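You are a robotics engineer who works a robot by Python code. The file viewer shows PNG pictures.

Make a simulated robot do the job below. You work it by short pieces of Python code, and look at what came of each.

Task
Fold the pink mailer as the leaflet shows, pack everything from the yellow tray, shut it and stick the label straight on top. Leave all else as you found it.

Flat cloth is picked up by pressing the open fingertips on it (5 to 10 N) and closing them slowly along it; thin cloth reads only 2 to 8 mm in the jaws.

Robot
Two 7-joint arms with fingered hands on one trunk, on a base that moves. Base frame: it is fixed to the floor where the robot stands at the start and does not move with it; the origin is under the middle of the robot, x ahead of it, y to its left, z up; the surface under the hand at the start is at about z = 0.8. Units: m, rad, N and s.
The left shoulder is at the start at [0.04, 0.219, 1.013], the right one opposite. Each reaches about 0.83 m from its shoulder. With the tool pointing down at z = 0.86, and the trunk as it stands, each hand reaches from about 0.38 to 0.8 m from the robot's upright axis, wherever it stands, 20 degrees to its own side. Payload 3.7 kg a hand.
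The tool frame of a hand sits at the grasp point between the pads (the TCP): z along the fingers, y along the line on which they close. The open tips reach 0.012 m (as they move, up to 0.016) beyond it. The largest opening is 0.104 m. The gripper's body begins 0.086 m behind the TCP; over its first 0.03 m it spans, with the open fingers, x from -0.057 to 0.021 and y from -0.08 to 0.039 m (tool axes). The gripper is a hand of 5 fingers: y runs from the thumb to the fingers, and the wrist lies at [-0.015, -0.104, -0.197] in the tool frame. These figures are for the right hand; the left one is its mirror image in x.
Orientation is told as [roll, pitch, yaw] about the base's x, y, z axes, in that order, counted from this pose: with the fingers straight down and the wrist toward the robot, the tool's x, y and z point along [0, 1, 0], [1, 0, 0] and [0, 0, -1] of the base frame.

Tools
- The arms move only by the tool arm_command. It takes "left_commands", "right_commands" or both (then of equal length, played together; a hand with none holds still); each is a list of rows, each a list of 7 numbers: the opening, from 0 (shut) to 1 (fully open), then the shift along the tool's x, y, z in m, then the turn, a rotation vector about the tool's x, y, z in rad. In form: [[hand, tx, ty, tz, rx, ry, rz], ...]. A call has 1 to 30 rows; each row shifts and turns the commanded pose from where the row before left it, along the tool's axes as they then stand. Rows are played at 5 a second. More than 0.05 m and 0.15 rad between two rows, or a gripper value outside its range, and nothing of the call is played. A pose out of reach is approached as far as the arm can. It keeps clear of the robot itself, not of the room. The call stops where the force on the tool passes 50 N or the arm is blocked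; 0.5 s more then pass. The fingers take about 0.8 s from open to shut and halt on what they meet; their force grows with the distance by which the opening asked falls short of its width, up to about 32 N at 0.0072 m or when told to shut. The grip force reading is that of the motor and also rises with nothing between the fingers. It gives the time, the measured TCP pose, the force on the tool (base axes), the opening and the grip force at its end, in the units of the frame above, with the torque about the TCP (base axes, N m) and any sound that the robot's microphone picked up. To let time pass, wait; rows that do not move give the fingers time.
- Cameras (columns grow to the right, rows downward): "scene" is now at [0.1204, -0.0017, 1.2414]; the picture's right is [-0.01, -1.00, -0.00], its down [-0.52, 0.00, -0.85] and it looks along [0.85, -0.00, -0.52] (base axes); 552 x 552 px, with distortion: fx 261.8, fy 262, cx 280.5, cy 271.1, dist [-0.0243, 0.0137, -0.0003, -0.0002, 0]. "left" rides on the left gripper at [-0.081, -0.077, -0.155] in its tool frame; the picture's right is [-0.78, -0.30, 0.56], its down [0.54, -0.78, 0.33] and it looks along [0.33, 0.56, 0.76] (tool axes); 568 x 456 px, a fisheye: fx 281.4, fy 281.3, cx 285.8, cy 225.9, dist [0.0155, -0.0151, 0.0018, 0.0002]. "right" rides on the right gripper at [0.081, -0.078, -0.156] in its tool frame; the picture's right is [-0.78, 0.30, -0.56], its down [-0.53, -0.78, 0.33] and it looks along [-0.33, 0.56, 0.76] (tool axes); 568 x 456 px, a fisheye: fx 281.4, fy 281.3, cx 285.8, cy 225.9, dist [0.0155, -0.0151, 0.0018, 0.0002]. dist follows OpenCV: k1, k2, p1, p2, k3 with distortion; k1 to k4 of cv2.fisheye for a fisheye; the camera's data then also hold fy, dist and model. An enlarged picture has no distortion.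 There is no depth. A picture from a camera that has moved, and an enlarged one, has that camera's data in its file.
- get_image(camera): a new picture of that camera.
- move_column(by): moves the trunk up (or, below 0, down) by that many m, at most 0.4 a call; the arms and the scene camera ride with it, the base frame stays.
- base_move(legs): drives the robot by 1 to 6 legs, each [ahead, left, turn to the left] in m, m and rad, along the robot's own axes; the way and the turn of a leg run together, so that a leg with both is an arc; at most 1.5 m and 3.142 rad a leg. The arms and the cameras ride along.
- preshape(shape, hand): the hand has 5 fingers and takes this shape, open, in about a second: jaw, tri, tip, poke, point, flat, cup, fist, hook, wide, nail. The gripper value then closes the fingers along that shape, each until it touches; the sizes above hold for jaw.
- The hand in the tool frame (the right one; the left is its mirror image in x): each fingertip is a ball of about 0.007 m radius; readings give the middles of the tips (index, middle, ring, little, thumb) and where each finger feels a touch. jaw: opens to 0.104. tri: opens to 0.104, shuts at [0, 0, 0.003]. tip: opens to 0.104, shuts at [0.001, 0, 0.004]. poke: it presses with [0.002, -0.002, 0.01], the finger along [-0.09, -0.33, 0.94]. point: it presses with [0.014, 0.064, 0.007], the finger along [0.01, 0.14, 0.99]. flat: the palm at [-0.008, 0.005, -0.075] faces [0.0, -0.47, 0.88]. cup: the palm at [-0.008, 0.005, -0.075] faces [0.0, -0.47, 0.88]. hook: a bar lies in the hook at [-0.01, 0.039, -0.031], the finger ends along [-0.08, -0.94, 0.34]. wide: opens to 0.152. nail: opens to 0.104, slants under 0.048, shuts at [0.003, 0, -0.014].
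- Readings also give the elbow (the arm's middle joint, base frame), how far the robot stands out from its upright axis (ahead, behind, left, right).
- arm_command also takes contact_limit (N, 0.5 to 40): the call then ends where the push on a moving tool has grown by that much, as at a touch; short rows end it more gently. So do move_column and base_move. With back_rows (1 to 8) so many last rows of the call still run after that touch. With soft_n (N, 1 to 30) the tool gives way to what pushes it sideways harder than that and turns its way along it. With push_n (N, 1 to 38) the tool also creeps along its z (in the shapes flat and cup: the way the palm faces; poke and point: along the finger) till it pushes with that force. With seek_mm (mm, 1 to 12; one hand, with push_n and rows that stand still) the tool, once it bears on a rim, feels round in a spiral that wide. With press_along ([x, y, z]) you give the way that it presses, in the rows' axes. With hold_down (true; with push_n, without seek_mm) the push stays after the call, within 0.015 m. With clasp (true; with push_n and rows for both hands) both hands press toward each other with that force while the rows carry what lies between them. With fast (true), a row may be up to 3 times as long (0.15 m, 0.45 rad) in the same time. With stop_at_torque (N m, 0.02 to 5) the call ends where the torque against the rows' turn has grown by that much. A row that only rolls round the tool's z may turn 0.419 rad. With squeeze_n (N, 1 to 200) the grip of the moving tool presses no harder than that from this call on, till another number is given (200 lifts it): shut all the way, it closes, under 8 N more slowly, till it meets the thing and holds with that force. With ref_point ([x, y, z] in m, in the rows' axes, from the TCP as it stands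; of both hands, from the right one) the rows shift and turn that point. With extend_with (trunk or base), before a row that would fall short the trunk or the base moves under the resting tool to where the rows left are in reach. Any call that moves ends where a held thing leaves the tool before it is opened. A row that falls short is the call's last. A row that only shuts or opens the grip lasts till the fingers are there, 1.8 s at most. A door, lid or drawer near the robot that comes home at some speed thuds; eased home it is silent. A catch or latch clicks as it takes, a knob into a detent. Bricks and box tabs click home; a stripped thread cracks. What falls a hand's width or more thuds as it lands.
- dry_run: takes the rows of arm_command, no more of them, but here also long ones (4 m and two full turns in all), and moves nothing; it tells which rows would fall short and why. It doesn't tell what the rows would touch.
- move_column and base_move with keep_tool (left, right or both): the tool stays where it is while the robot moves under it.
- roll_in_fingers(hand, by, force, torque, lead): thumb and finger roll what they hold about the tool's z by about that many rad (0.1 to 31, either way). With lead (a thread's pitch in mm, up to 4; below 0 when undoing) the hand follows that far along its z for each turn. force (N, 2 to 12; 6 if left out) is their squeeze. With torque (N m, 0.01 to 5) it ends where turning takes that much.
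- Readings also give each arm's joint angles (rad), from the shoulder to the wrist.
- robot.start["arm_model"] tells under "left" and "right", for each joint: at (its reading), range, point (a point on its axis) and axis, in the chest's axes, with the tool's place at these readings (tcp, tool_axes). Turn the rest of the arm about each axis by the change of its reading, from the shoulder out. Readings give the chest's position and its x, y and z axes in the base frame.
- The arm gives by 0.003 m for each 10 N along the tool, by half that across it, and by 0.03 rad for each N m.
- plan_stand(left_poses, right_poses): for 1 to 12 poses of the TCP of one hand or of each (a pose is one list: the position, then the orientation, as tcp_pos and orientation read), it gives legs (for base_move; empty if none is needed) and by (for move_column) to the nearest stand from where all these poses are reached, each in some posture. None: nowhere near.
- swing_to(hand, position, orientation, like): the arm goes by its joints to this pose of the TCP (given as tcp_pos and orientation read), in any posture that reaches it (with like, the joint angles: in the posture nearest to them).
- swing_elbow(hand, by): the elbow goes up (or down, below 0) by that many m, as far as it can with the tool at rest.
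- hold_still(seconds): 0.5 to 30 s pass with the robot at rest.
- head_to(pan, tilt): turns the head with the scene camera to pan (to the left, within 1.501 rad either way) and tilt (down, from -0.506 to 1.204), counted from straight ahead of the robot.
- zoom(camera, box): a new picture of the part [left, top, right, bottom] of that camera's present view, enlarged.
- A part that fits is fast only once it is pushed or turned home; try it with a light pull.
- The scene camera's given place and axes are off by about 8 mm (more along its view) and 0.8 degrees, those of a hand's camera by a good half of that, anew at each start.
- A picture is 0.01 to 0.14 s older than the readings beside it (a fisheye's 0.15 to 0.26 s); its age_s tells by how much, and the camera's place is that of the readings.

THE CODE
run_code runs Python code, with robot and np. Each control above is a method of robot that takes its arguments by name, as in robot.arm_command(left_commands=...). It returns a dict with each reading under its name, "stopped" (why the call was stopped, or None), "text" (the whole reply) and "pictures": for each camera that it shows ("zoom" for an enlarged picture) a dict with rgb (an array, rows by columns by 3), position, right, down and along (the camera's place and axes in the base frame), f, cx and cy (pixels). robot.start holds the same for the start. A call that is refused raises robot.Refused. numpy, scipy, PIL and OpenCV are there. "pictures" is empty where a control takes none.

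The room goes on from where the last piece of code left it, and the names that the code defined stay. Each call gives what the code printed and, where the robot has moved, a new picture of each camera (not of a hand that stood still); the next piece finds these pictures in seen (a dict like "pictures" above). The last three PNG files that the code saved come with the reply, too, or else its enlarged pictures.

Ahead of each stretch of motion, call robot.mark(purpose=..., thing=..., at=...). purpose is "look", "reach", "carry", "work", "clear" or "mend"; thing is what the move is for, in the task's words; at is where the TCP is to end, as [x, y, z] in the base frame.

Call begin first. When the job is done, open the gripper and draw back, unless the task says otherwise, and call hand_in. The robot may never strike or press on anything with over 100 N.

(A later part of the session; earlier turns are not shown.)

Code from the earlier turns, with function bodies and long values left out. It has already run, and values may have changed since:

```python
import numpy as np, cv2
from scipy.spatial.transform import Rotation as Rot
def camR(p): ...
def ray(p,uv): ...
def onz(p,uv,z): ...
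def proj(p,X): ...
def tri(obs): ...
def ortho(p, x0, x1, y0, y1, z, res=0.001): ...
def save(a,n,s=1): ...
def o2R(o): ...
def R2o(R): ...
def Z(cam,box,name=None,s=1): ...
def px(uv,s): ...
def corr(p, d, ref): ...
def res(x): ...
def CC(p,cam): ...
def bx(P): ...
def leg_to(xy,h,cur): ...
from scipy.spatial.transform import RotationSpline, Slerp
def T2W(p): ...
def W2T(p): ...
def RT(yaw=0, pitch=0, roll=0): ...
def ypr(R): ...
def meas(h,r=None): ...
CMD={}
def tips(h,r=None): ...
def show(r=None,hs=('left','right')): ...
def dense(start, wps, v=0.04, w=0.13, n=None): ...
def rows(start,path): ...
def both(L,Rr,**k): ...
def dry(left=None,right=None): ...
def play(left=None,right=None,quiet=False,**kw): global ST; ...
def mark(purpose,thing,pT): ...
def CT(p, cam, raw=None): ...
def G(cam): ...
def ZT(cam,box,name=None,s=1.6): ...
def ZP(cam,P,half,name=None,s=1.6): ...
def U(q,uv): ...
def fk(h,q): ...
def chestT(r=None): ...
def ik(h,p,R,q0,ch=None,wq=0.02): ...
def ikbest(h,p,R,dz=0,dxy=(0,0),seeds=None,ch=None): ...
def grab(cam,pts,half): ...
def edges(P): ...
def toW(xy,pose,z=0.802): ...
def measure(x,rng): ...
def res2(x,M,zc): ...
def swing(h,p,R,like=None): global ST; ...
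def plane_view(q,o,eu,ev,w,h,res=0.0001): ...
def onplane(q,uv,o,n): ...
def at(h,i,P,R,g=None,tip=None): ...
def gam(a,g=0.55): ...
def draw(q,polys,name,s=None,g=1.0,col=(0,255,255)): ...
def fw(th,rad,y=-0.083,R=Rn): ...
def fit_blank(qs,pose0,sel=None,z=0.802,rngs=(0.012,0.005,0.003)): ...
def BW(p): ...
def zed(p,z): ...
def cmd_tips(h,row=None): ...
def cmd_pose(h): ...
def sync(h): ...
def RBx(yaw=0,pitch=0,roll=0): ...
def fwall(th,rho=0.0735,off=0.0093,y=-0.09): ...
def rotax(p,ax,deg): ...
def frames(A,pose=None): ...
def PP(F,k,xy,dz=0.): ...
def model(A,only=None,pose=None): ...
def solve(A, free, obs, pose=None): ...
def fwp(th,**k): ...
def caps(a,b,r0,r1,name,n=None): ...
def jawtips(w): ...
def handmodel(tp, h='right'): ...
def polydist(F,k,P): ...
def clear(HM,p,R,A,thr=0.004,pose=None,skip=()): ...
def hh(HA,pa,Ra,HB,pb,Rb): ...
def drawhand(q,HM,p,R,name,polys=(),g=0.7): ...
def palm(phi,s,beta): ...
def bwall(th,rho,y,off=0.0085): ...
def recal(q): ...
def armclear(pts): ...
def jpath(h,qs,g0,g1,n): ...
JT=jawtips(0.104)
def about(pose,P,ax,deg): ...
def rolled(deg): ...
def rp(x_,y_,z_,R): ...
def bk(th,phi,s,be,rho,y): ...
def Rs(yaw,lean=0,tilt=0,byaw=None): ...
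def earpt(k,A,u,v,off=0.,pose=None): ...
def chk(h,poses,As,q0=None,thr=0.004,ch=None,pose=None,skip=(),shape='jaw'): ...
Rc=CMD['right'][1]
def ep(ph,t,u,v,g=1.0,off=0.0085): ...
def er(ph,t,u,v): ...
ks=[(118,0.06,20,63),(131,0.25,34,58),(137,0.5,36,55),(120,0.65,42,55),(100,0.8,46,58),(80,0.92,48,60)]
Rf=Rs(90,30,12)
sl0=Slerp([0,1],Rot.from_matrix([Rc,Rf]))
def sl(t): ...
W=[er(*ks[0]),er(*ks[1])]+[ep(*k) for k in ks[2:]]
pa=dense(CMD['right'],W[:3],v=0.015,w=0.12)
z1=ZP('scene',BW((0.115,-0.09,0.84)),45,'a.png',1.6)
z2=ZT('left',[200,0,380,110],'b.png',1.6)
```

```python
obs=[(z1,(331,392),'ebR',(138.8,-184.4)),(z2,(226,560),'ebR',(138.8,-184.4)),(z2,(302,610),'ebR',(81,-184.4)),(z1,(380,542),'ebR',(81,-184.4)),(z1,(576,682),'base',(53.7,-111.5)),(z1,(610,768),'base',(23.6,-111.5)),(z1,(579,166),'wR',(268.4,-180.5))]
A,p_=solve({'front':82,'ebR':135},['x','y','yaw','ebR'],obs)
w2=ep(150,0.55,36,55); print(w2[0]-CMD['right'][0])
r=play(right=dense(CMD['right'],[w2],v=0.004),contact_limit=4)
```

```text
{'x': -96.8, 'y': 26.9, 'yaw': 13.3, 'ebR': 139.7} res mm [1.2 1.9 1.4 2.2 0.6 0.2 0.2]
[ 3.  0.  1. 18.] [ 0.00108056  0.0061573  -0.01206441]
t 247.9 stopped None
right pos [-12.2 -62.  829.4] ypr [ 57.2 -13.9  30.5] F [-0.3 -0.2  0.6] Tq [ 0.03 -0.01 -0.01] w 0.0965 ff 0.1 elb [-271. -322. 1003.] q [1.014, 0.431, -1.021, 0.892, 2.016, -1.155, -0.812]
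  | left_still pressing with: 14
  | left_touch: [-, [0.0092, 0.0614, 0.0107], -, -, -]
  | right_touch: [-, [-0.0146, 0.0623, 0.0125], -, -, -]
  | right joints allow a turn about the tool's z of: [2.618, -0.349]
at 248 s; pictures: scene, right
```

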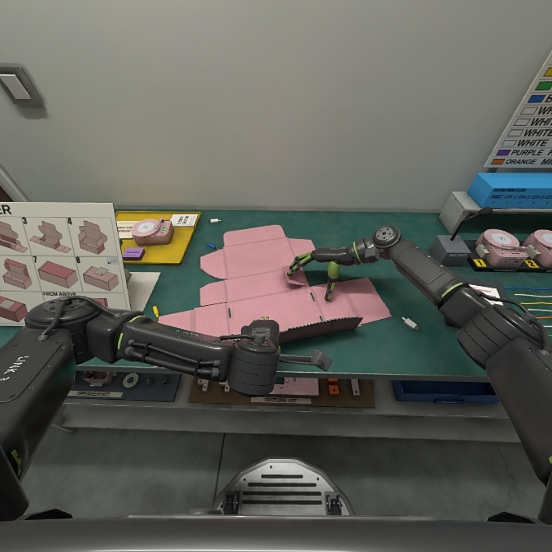

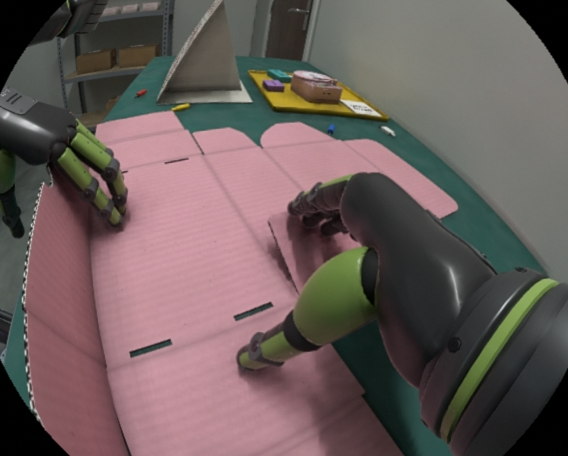

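```python
print(tips('right'))
z2=ZT('left',[200,0,380,110],'b.png',1.6)
ST=robot.hold_still(seconds=3)
Wr=[ep(125,0.68,42,56),ep(102,0.82,46,59),ep(80,0.92,48,62)]
top=[Wr[-1][0]+[0,-0.002,0.022],sl(0.97).as_matrix(),1.0]
Rp=Rs(90,30,0)
ab=[earpt('ebR',{'ebR':86},45,48)+[0,0,0.047],Rp,0.55]
print(); chk('right',Wr+[top,ab],[{'front':82,'ebR':a} for a in(125,102,80,86,86)],thr=0.008)
pa=dense(CMD['right'],[w+[0.012] for w in Wr]+[top+[0.02],ab+[0.03]]); print(len(pa),dry(right=pa))
```

```text
[[ 0.01337934 -0.01114144  0.84430197]
 [ 0.02727022 -0.01511122  0.83480595]
 [ 0.04098918 -0.02218254  0.82956797]
 [ 0.05755835 -0.04013171  0.83798461]
 [-0.04401496 -0.10870425  0.81342331]]
[ 0.  4. 11. 32.] [ 0.  5. 11. 26.] [0. 1. 1. 7.] 
[ 10. -89. 842.] q [ 1.06  0.45 -1.01  0.87  1.97 -1.2  -1.12] e0 elb [-266. -330. 1018.] ['ebR:index3 0(102,-179,-9)'] []
[  34. -116.  847.] q [ 1.09  0.46 -0.98  0.84  1.94 -1.23 -1.5 ] e0 elb [-264. -333. 1026.] ['ebR:index3 0(104,-174,-9)'] []
[  52. -135.  846.] q [ 1.09  0.46 -0.95  0.78  1.93 -1.25 -1.81] e0 elb [-263. -334. 1028.] ['ebR:middle3 -0(120,-183,-8)'] []
[  52. -137.  868.] q [ 1.09  0.51 -0.93  0.89  1.92 -1.24 -1.87] e0 elb [-270. -348. 1030.] ['ebR:index3 7(101,-190,-15)'] []
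[ 46. -61. 896.] q [ 1.15  0.48 -1.06  1.23  1.6  -1.05 -1.45] e0 elb [-260. -338. 1041.] [] []
13 every row is in reach
right fingertips at the last pose, as now bent (base frame): [[0.666, -0.119, 0.891], [0.682, -0.12, 0.898], [0.695, -0.121, 0.909], [0.698, -0.124, 0.934], [0.661, -0.237, 0.894]]
at 255 s; pictures: scene, b.png
```

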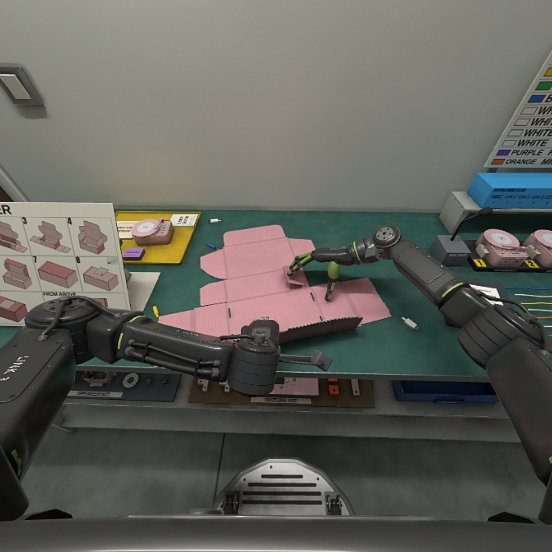

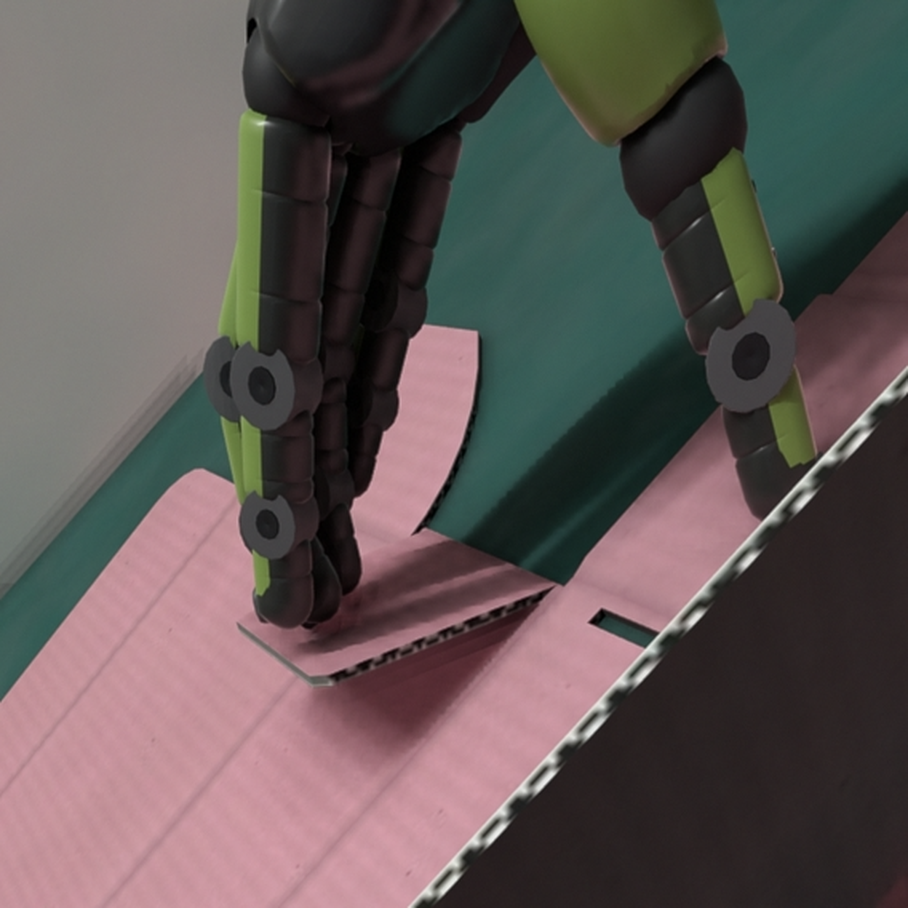

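```python
Wr=[ep(127,0.68,42,56),ep(106,0.82,46,59),ep(87,0.92,48,63)]
top=[Wr[-1][0]+[0,0.0,0.024],sl(0.97).as_matrix(),0.95]
ab=[earpt('ebR',{'ebR':90},45,48)+[0,0,0.045],Rp,0.5]
pa=dense(CMD['right'],[w+[0.012] for w in Wr]+[top+[0.02],ab+[0.03]])
mark('reach','right back ear of the pink mailer',ab[0])
r=play(right=pa)
z1=ZP('scene',BW((0.115,-0.11,0.85)),45,'a.png',1.6)
z2=ZT('left',[200,0,380,110],'b.png',1.6)
```

```text
[ 0.  4. 10. 31.] [ 0.  5. 11. 28.] [ 0.  2.  3. 11.] t 257.9 stopped None
right pos [ 44.6 -56.7 893.1] ypr [ 1.033e+02 -1.000e-01 -2.990e+01] F [ 0.6 -0.5  0.9] Tq [ 0.01 -0.04 -0.02] w 0.0568 ff 0.1 elb [-259. -338. 1048.] q [1.159, 0.482, -1.098, 1.239, 1.616, -1.028, -1.447]
  | left_still pressing with: 14
  | left_touch: [-, [0.0084, 0.0617, 0.0111], -, -, -]
  | right joints allow a turn about the tool's z of: [2.793, -2.094]
at 258 s; pictures: scene, right, a.png, b.png
```

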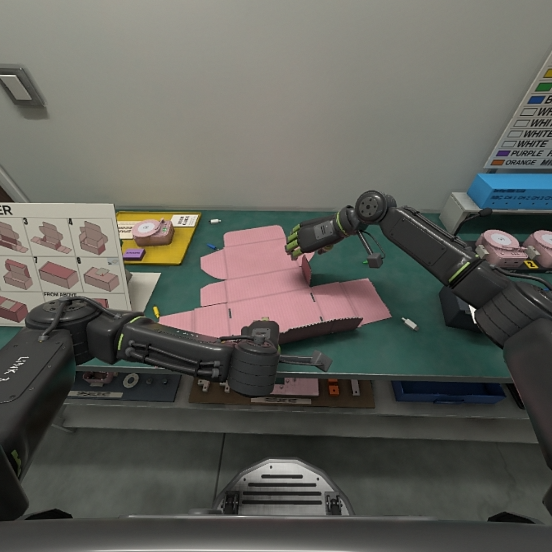

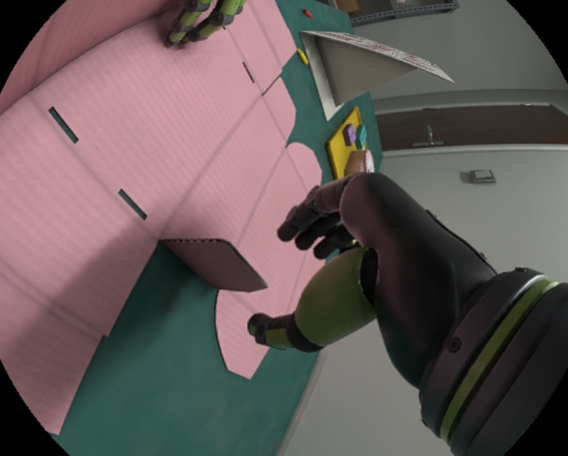

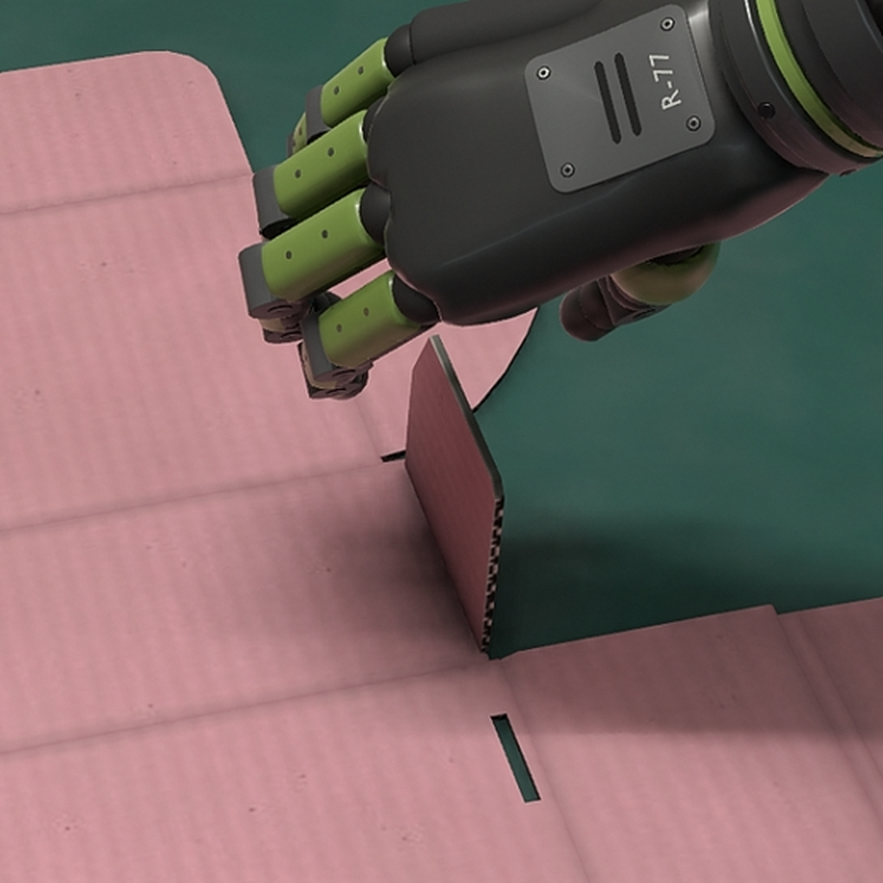

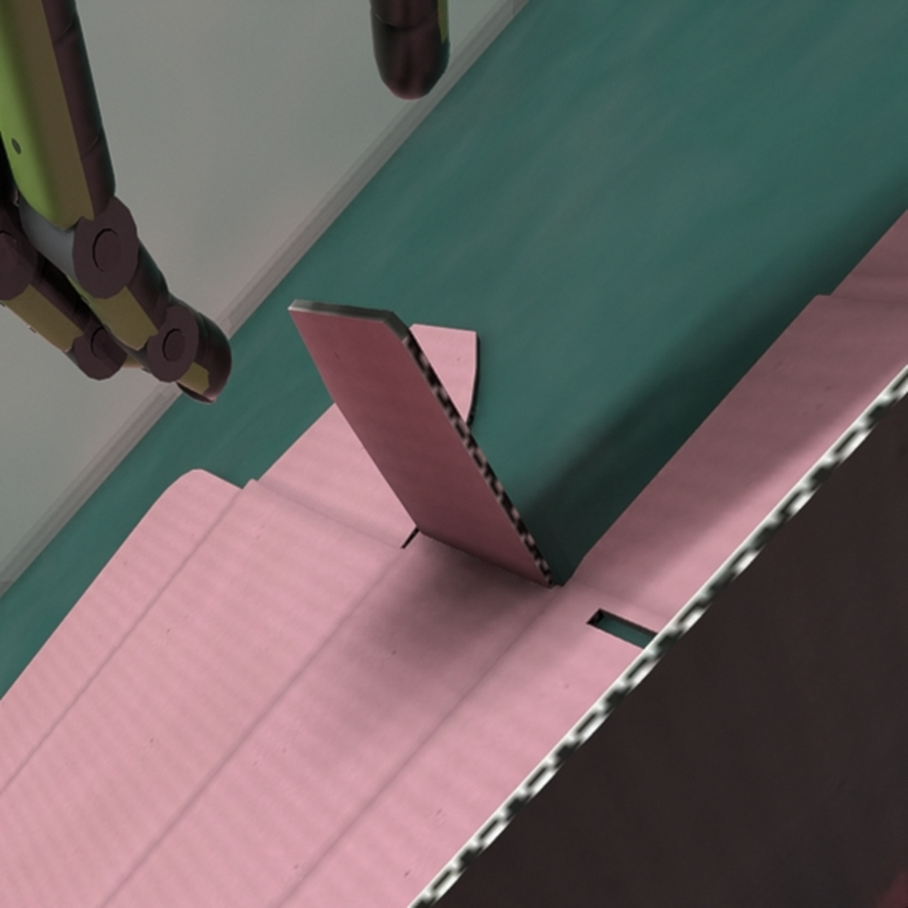

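```python
obs=[(z1,(433,337),'ebR',(138.8,-184.4)),(z2,(293,305),'ebR',(138.8,-184.4)),(z2,(393,316),'ebR',(81,-184.4)),(z1,(497,478),'ebR',(81,-184.4)),(z1,(500,715),'base',(53.7,-111.5)),(z1,(534,800),'base',(23.6,-111.5)),(z1,(773,605),'owR',(75.4,-201.5))]
A,p_=solve({'front':82,'ebR':90},['x','y','yaw','ebR'],obs)
BL=p_.copy()
def hp(th,lean,g=0.0,u=41,v=47,ph=90): return [earpt('ebR',{'back':th,'ebR':ph},u,v)-Rs(90,lean)@np.array([0,0,0.003]),Rs(90,lean),g]
ths=[0,15,30,45,60,75,89]; Wb=[hp(t,28+10*t/90) for t in ths]
chk('right',[hp(0,28,0.3)]+Wb,[{'front':82,'ebR':90,'back':t} for t in [0]+ths],thr=0.010,skip=('ebR',))
HLm=handmodel(np.array(ST['left_fingertips'])*[-1,1,1],'left')
for w in Wb[-3:]: print(hh(handmodel(jawtips(0.002)),w[0],w[1],HLm,*meas('left')))
print(clear(HLm,*meas('left'),{'front':82,'ebR':90,'back':90},0.02))
```

```text
{'x': -97.0, 'y': 25.9, 'yaw': 13.5, 'ebR': 91.4} res mm [0.9 0.2 0.8 0.2 0.7 0.5 0.3]
[ 41. -60. 851.] q [ 1.1   0.46 -1.11  1.17  1.62 -1.   -1.52] e0 elb [-264. -331. 1030.] [] []
[ 41. -60. 851.] q [ 1.1   0.46 -1.11  1.17  1.62 -1.   -1.52] e0 elb [-264. -331. 1030.] [] []
[ 27. -63. 860.] q [ 1.08  0.52 -1.11  1.29  1.6  -0.97 -1.46] e0 elb [-273. -349. 1029.] [] []
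[ 12. -67. 865.] q [ 1.06  0.58 -1.11  1.41  1.57 -0.94 -1.41] e0 elb [-285. -366. 1027.] [] []
[ -4. -70. 866.] q [ 1.03  0.64 -1.11  1.51  1.53 -0.9  -1.37] e0 elb [-297. -382. 1024.] [] []
[-19. -74. 862.] q [ 0.99  0.69 -1.11  1.6   1.5  -0.86 -1.34] e0 elb [-310. -395. 1021.] [] []
[-34. -77. 855.] q [ 0.94  0.73 -1.11  1.68  1.46 -0.8  -1.33] e0 elb [-323. -407. 1016.] [] []
[-45. -80. 845.] q [ 0.9   0.77 -1.12  1.73  1.42 -0.75 -1.32] e0 elb [-334. -415. 1012.] [] []
index1-index1 107
index1-index1 97
index1-index1 89
['base:middle3 1(-39,32,10)', 'front:index1 -0(-161,16,8)', 'table:middle3 3']
at 258 s; pictures: none, as the robot has not moved
```

```python
g0=hp(0,28,0.25)
mark('reach','right back ear of the pink mailer',g0[0])
pa=dense(CMD['right'],[g0],v=0.015)+[hp(0,28,0.0)]*5
r=play(right=pa,squeeze_n=12)
print(tips('right'))
```

```text
t 261.0 stopped None
right pos [ 40.8 -60.1 850. ] ypr [ 1.036e+02  1.000e-01 -2.810e+01] F [ 0.1 -1.2 -1.4] Tq [-0.01 -0.07  0.06] w 0.0011 ff 12.0 elb [-265. -336. 1027.] q [1.096, 0.457, -1.101, 1.18, 1.611, -1.005, -1.51]
  | left_mean force: [2.54, 0.24, 14.78]
  | left_still pressing with: 14
  | left_touch: [-, [0.0094, 0.0626, 0.0117], -, -, -]
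  | right_mean force: [0.03, -0.69, 0.5]
  | right_touch: [[0.0052, -0.0013, 0.0024], [-0.01, -0.0011, 0.004], [-0.0266, -0.0022, 0.0006], -, [0.0, -0.0039, 0.0022]]
  | right joints allow a turn about the tool's z of: [2.618, -1.92]
[[ 0.03671861 -0.05659278  0.84413942]
 [ 0.04986551 -0.05413264  0.85139522]
 [ 0.06420817 -0.05137975  0.86271114]
 [ 0.07113001 -0.05102851  0.88030189]
 [ 0.04328    -0.06848072  0.84867979]]
at 261 s; pictures: scene, right
```

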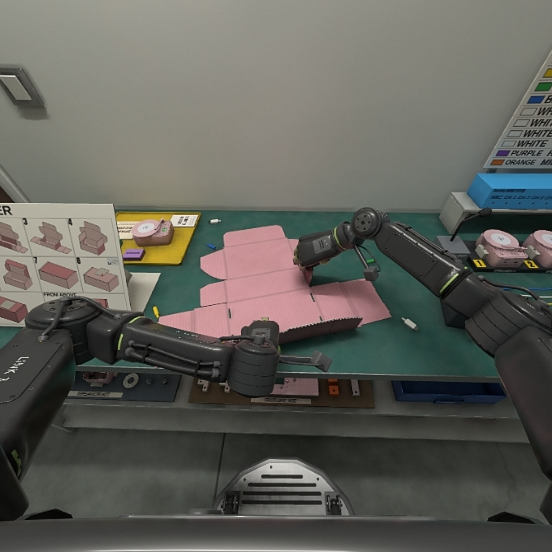

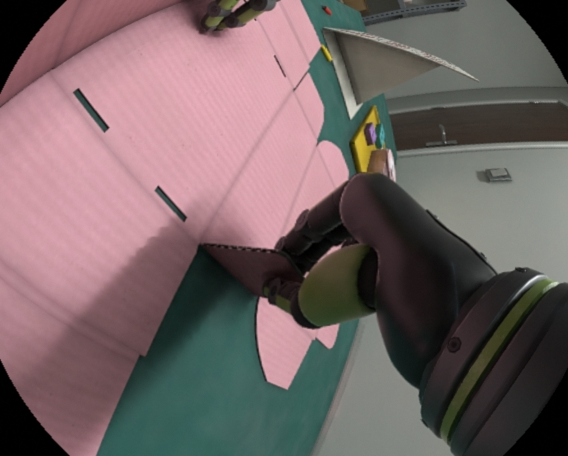

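```python
mark('work','back wall of the pink mailer',Wb[-1][0])
pa=dense(CMD['right'],Wb[1:4],v=0.007)
r=play(right=pa); show(hs=['left'])
z1=ZT('scene',[180,170,380,370],'a.png',1.6)
```

```text
t 263.1 stopped None
right pos [ -1.9 -71.9 865.1] ypr [103.3   0.2 -33.2] F [ 6.3 -2.5 -1.6] Tq [-0.07 -0.07  0.07] w 0.0005 ff 11.6 elb [-294. -382. 1023.] q [1.04, 0.637, -1.124, 1.522, 1.524, -0.894, -1.354]
  | left_still pressing with: 14
  | left_touch: [-, [0.0111, 0.0559, 0.0134], -, -, -]
  | right_touch: [[0.0066, -0.0011, 0.0004], [-0.0101, -0.0019, 0.0017], [-0.0271, -0.001, 0.0001], -, [-0.0012, -0.0044, 0.0038]]
  | right joints allow a turn about the tool's z of: [2.094, -3.142]
t 263.1 stopped None
left pos [-204.7   32.1  815.7] ypr [ 0.1 -1.7 -0.1] F [-3.6 -3.7 13.5] Tq [ 0.13 -0.77 -0.15] w 0.0968 ff 0.0 elb [-261.  336. 1016.] q [1.11, 0.408, -1.693, 2.201, 0.389, -1.731, 1.761]
  | left_still pressing with: 14
  | left_touch: [-, [0.0111, 0.0559, 0.0134], -, -, -]
  | right_touch: [[0.0066, -0.0011, 0.0004], [-0.0101, -0.0019, 0.0017], [-0.0271, -0.001, 0.0001], -, [-0.0012, -0.0044, 0.0038]]
  | right joints allow a turn about the tool's z of: [2.094, -3.142]
at 264 s; pictures: scene, right, left, a.png
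```

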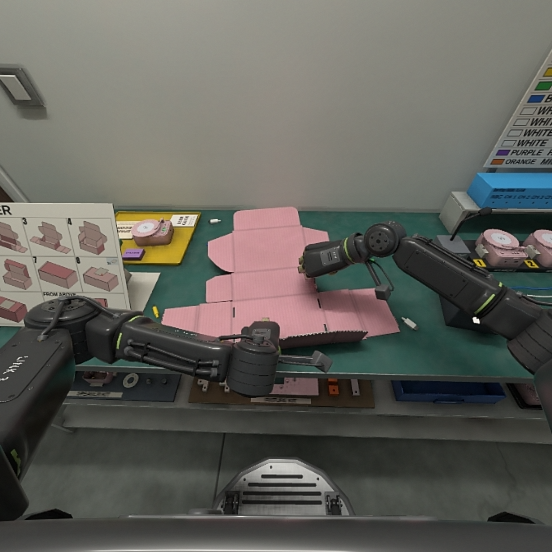

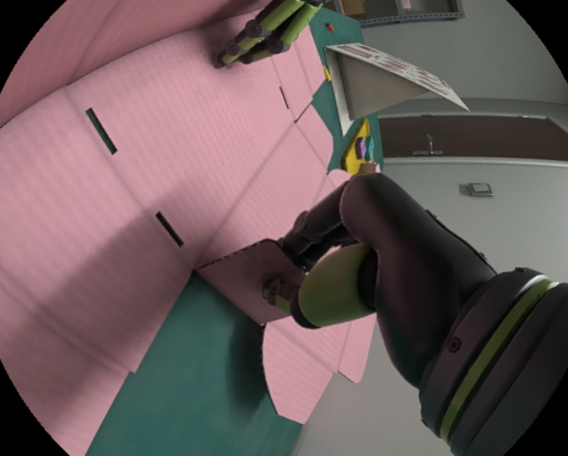

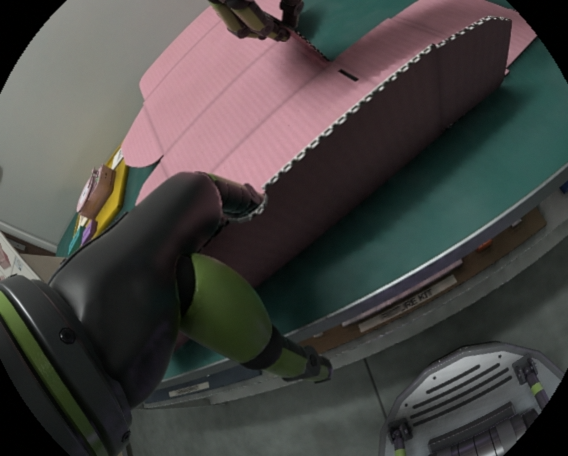

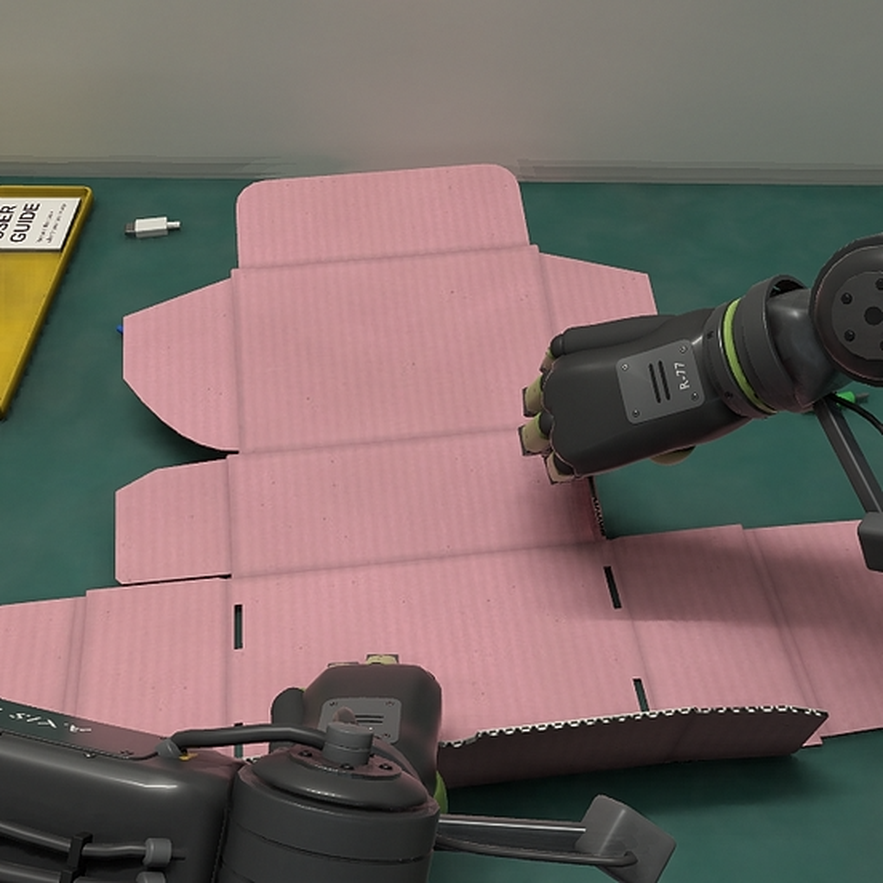

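```python
z2=ZT('right',[60,60,380,440],'b.png',1.6)
z3=ZT('left',[100,0,540,260],'c.png',1.6)
r=robot.hold_still(seconds=0.5); ST=r; show()
print(z2['rgb'].shape,z3['rgb'].shape)
```

```text
t 264.4 stopped None
left pos [-204.3   34.1  813.3] ypr [ 0.3 -1.4 -0.1] F [-5.2 -0.6 13.5] Tq [ 0.14 -0.79 -0.04] w 0.0979 ff 0.0 elb [-264.  338. 1017.] q [1.108, 0.41, -1.695, 2.197, 0.389, -1.73, 1.761]
right pos [ -2.2 -71.6 865. ] ypr [103.4   0.3 -33.2] F [ 5.5 -1.7 -3.3] Tq [-0.1   0.02  0.05] w 0.0 ff 12.2 elb [-297. -382. 1022.] q [1.04, 0.637, -1.124, 1.52, 1.525, -0.895, -1.356]
  | left_mean force: [-5.64, -0.55, 13.11]
  | left_still pressing with: 14
  | left_touch: [-, [0.0103, 0.0642, 0.0108], -, -, -]
  | right_mean force: [4.58, -3.92, -2.71]
  | right_touch: [[0.0057, -0.0008, 0.0021], [-0.0099, -0.0012, 0.0021], [-0.0272, -0.0007, -0.001], -, [-0.0008, -0.0053, 0.0038]]
(568, 568, 3) (568, 568, 3)
at 264 s; pictures: scene, b.png, c.png
```

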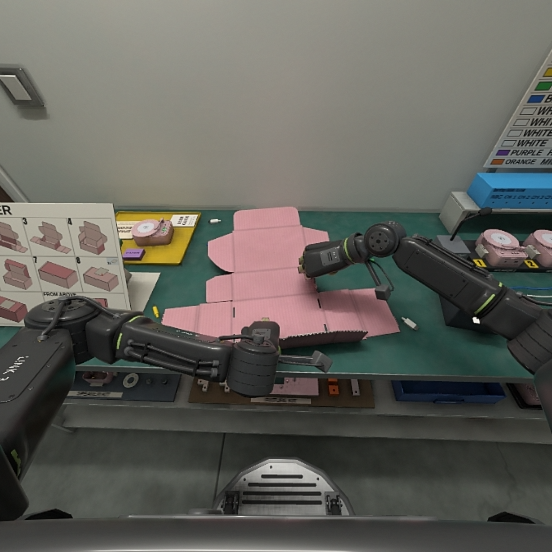

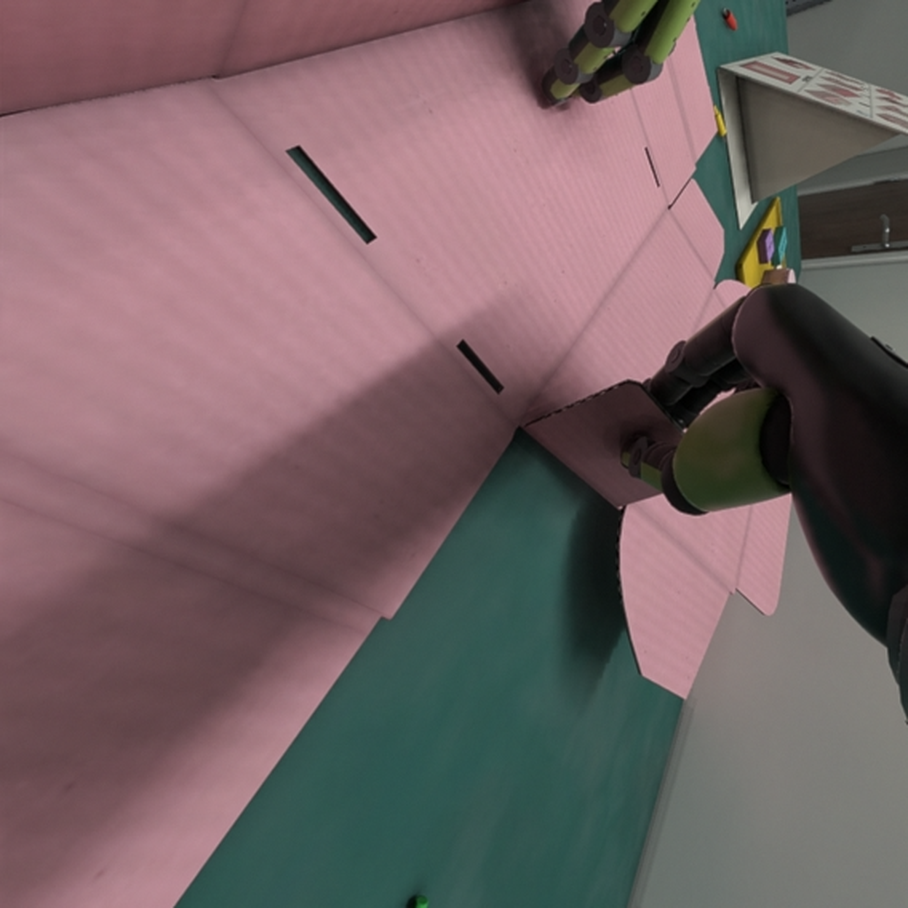

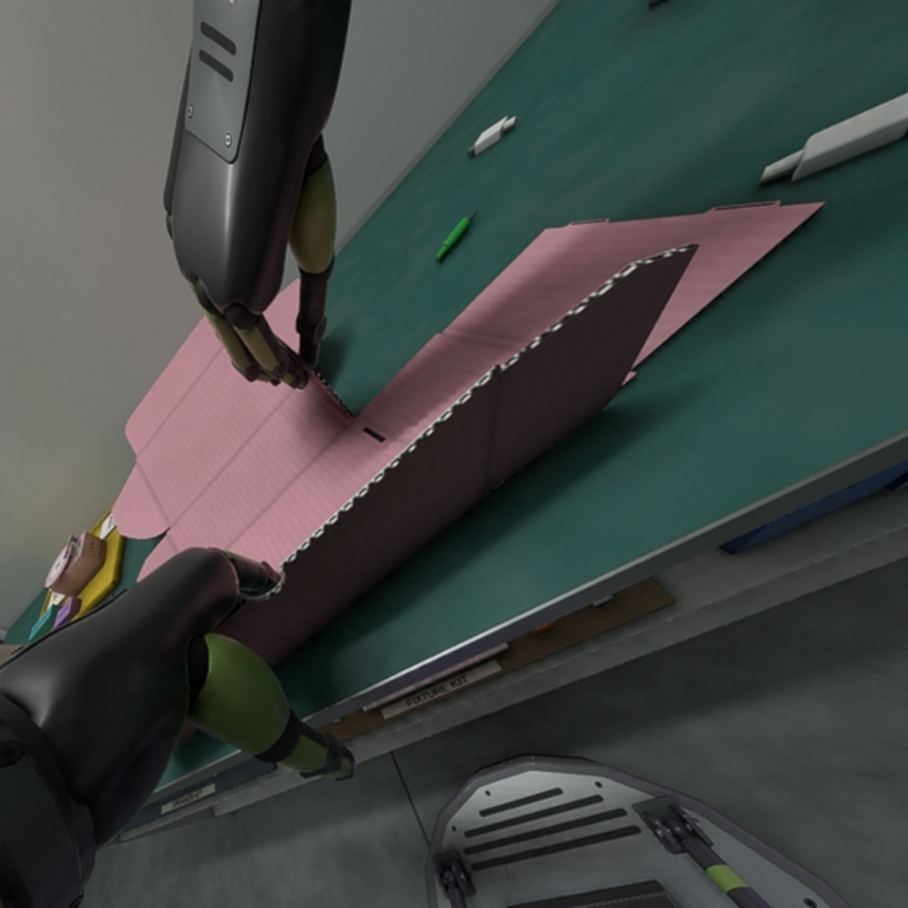

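```python
obs=[(z1,(609,567),'base',(53.7,-111.5)),(z1,(617,608),'base',(23.6,-111.5)),(z1,(638,679),'base',(-23.6,-111.5)),(z1,(239,604),'base',(53.7,111.5)),(z1,(239,648),'base',(23.6,111.5)),(z1,(741,524),'owR',(75.4,-201.5)),(z1,(87,590),'owL',(75.4,201.5)),
(z1,(228,455),'back',(157,115.3)),(z1,(232,270),'lid',(299.5,106.6)),(z1,(538,245),'lid',(299.5,-106.6)),(z1,(647,274),'wR',(268.4,-180.5)),
(z2,(293,149),'base',(-53.7,-111.5)),(z2,(372,240),'base',(-23.6,-111.5)),(z2,(460,343),'base',(23.6,-111.5)),(z2,(500,391),'base',(53.7,-111.5)),(z2,(391,619),'owR',(75.4,-201.5)),(z2,(686,698),'wR',(268.4,-180.5)),(z2,(630,380),'ebR',(78,-183)),(z2,(620,508),'back',(157,-115.3))]
A,p_=solve({'front':82,'ebR':90,'back':25},['x','y','yaw','ebR','back','lid','wR','pitch','roll','dz','owR'],obs)
F=frames(A,p_); P=meas('right')[0]+meas('right')[1]@[0,0,0.003]; print('pinch in ear', (P-F['ebR'][:3,3])@F['ebR'][:3,:3]*1000-[74.2,-115.3,0])
draw(z1,model(A,pose=p_),'a.png'); draw(z2,model(A,pose=p_),'b.png')
```

```text
{'x': -108.2, 'y': 16.1, 'yaw': 7.4, 'ebR': 105.0, 'back': 16.5, 'lid': -0.8, 'wR': 0.3, 'pitch': -1.3, 'roll': 0.5, 'dz': 2.2, 'owR': 1.4} res mm [0.9 1.1 0.7 0.6 0.6 0.3 0.7 0.4 1.  0.9 0.6 0.4 0.3 0.7 0.9 0.8 0.4 0.6
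 0.2]
pinch in ear [ 38.17300695 -51.36138811   2.15275019]
at 264 s; pictures: a.png, b.png
```

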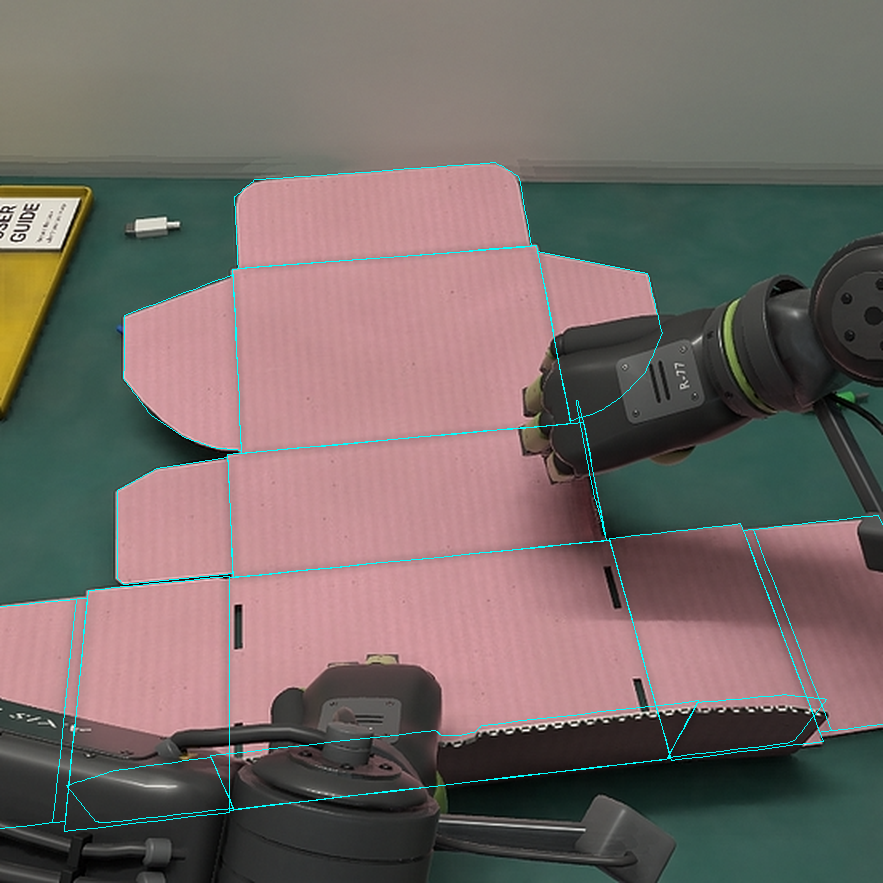

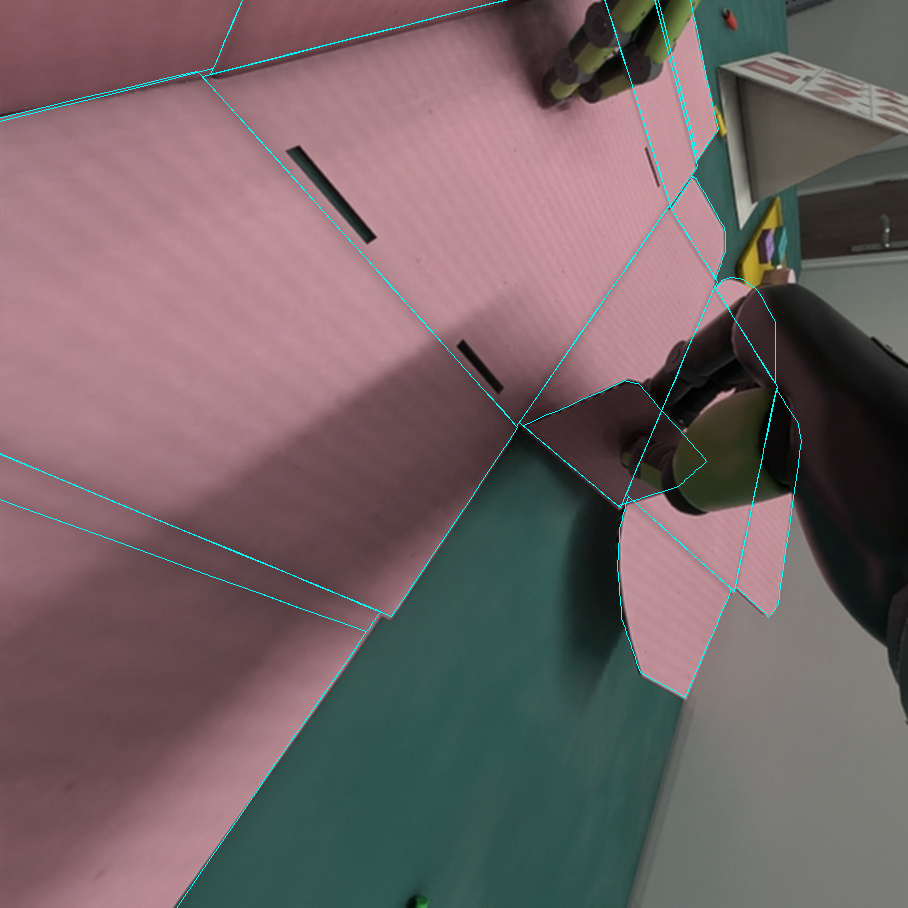

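```python
BL=p_.copy()
mark('work','pink mailer held down',meas('left')[0])
r=play(left=[CMD['left']]*3,push_n=30,hold_down=True)
def hp(th,lean,g=0.0,u=39,v=50.5,ph=90,dyaw=0): 
    R=Rs(90+dyaw,lean); return [earpt('ebR',{'back':th,'ebR':ph},u,v)-R@np.array([0,0,0.003]),R,g]
Wb=[hp(28,39,ph=100,dyaw=3),hp(40,43,ph=95,dyaw=1),hp(52,43,ph=92)]
print([np.round(w[0],4) for w in Wb],CMD['right'][0])
mark('work','back wall of the pink mailer',hp(89,42)[0])
pa=dense(CMD['right'],Wb,v=0.005)
r=play(right=pa,squeeze_n=20); show(hs=['left'])
z1=ZT('scene',[180,170,380,370],'a.png',1.6)
```

```text
t 265.5 stopped None
left pos [-203.3   34.7  809.5] ypr [ 0.8 -3.3 -0.1] F [-7.9  0.9 26. ] Tq [ 0.32 -1.58  0.17] w 0.0987 ff 0.0 elb [-264.  335. 1011.] q [1.094, 0.405, -1.712, 2.192, 0.339, -1.737, 1.775]
  | left_mean force: [-6.75, 2.65, 22.94]
  | left_still pressing with: 30
  | left_touch: [-, [0.0108, 0.063, 0.0103], -, -, -]
  | right_mean force: [4.1, -3.92, -4.8]
  | right_touch: [[0.0057, -0.0018, 0.0019], [-0.0094, -0.0007, 0.0021], [-0.0268, -0.0007, -0.001], -, [0.0007, -0.0046, 0.0037]]
  | left joints allow a turn about the tool's z of: [1.396, -1.222]
[array([-0.0118, -0.0789,  0.8656]), array([-0.0249, -0.0849,  0.8668]), array([-0.0377, -0.0893,  0.865 ])] [-0.00369287 -0.07031954  0.86574141]
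t 267.6 stopped None
right pos [-36.4 -87.3 866.9] ypr [ 97.8   0.  -43.4] F [ 7.3  1.7 -1.1] Tq [-0.09 -0.19  0.24] w 0.0 ff 20.0 elb [-343. -425. 1013.] q [0.902, 0.812, -1.119, 1.827, 1.215, -0.672, -1.112]
  | left_still pressing with: 30
  | left_touch: [-, [0.0107, 0.0622, 0.0107], -, -, -]
  | right_touch: [[0.0061, -0.0017, 0.0027], [-0.0113, -0.0006, 0.0033], [-0.0266, -0.0006, -0.0003], -, [0.0007, -0.0044, 0.0015]]
  | right joints allow a turn about the tool's z of: [1.571, -3.84]
t 267.6 stopped None
left pos [-203.1   35.2  809.6] ypr [ 0.8 -3.9  0. ] F [-8.8  2.6 29.9] Tq [ 0.36 -1.8   0.26] w 0.098 ff 0.1 elb [-264.  335. 1011.] q [1.093, 0.403, -1.717, 2.192, 0.326, -1.74, 1.777]
  | left_still pressing with: 30
  | left_touch: [-, [0.0107, 0.0622, 0.0107], -, -, -]
  | right_touch: [[0.0061, -0.0017, 0.0027], [-0.0113, -0.0006, 0.0033], [-0.0266, -0.0006, -0.0003], -, [0.0007, -0.0044, 0.0015]]
  | right joints allow a turn about the tool's z of: [1.571, -3.84]
at 268 s; pictures: scene, right, left, a.png
```

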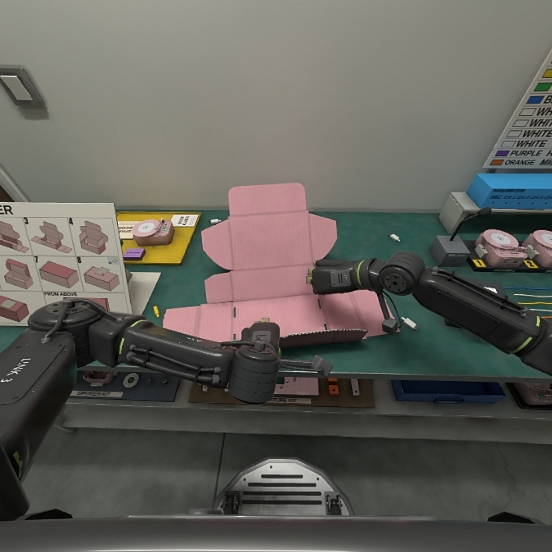

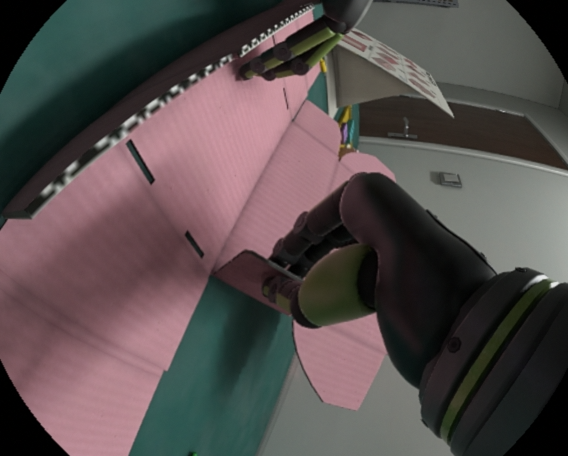

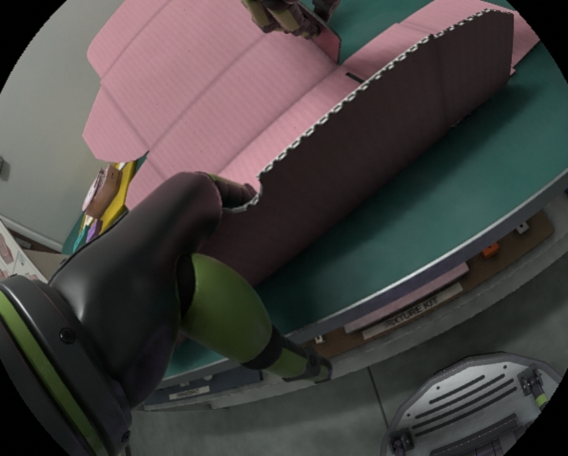

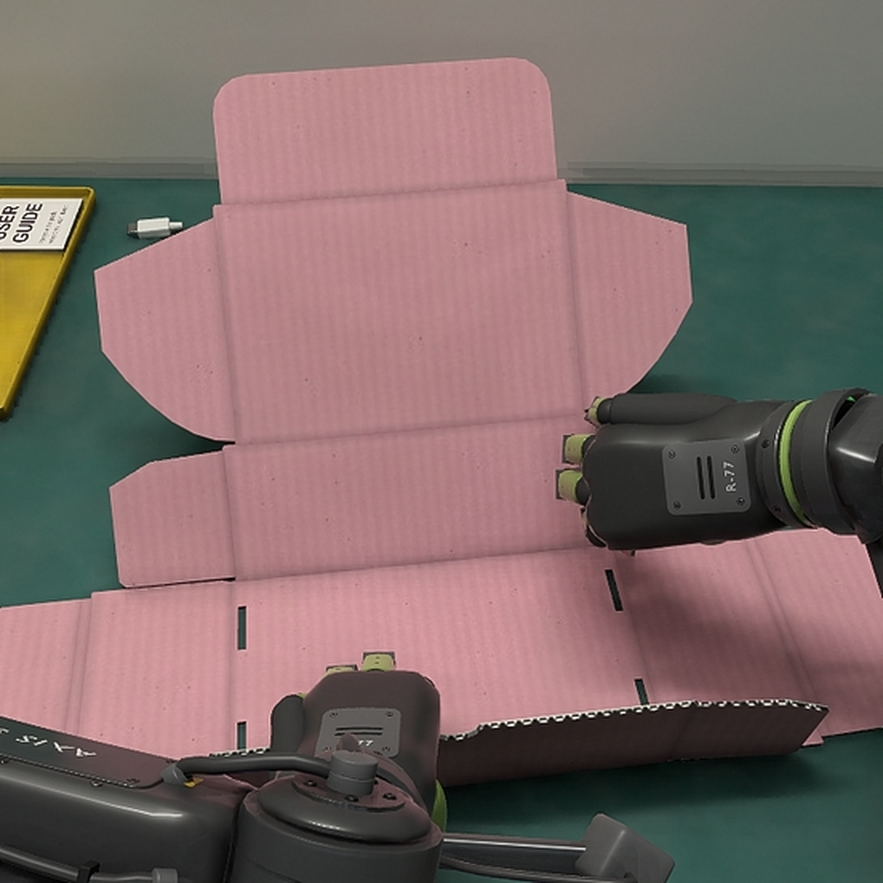

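```python
z2=ZT('right',[160,190,360,390],'b.png',1.6)
z3=ZT('left',[210,0,390,120],'c.png',1.6)
```

```text
at 268 s; pictures: b.png, c.png
```

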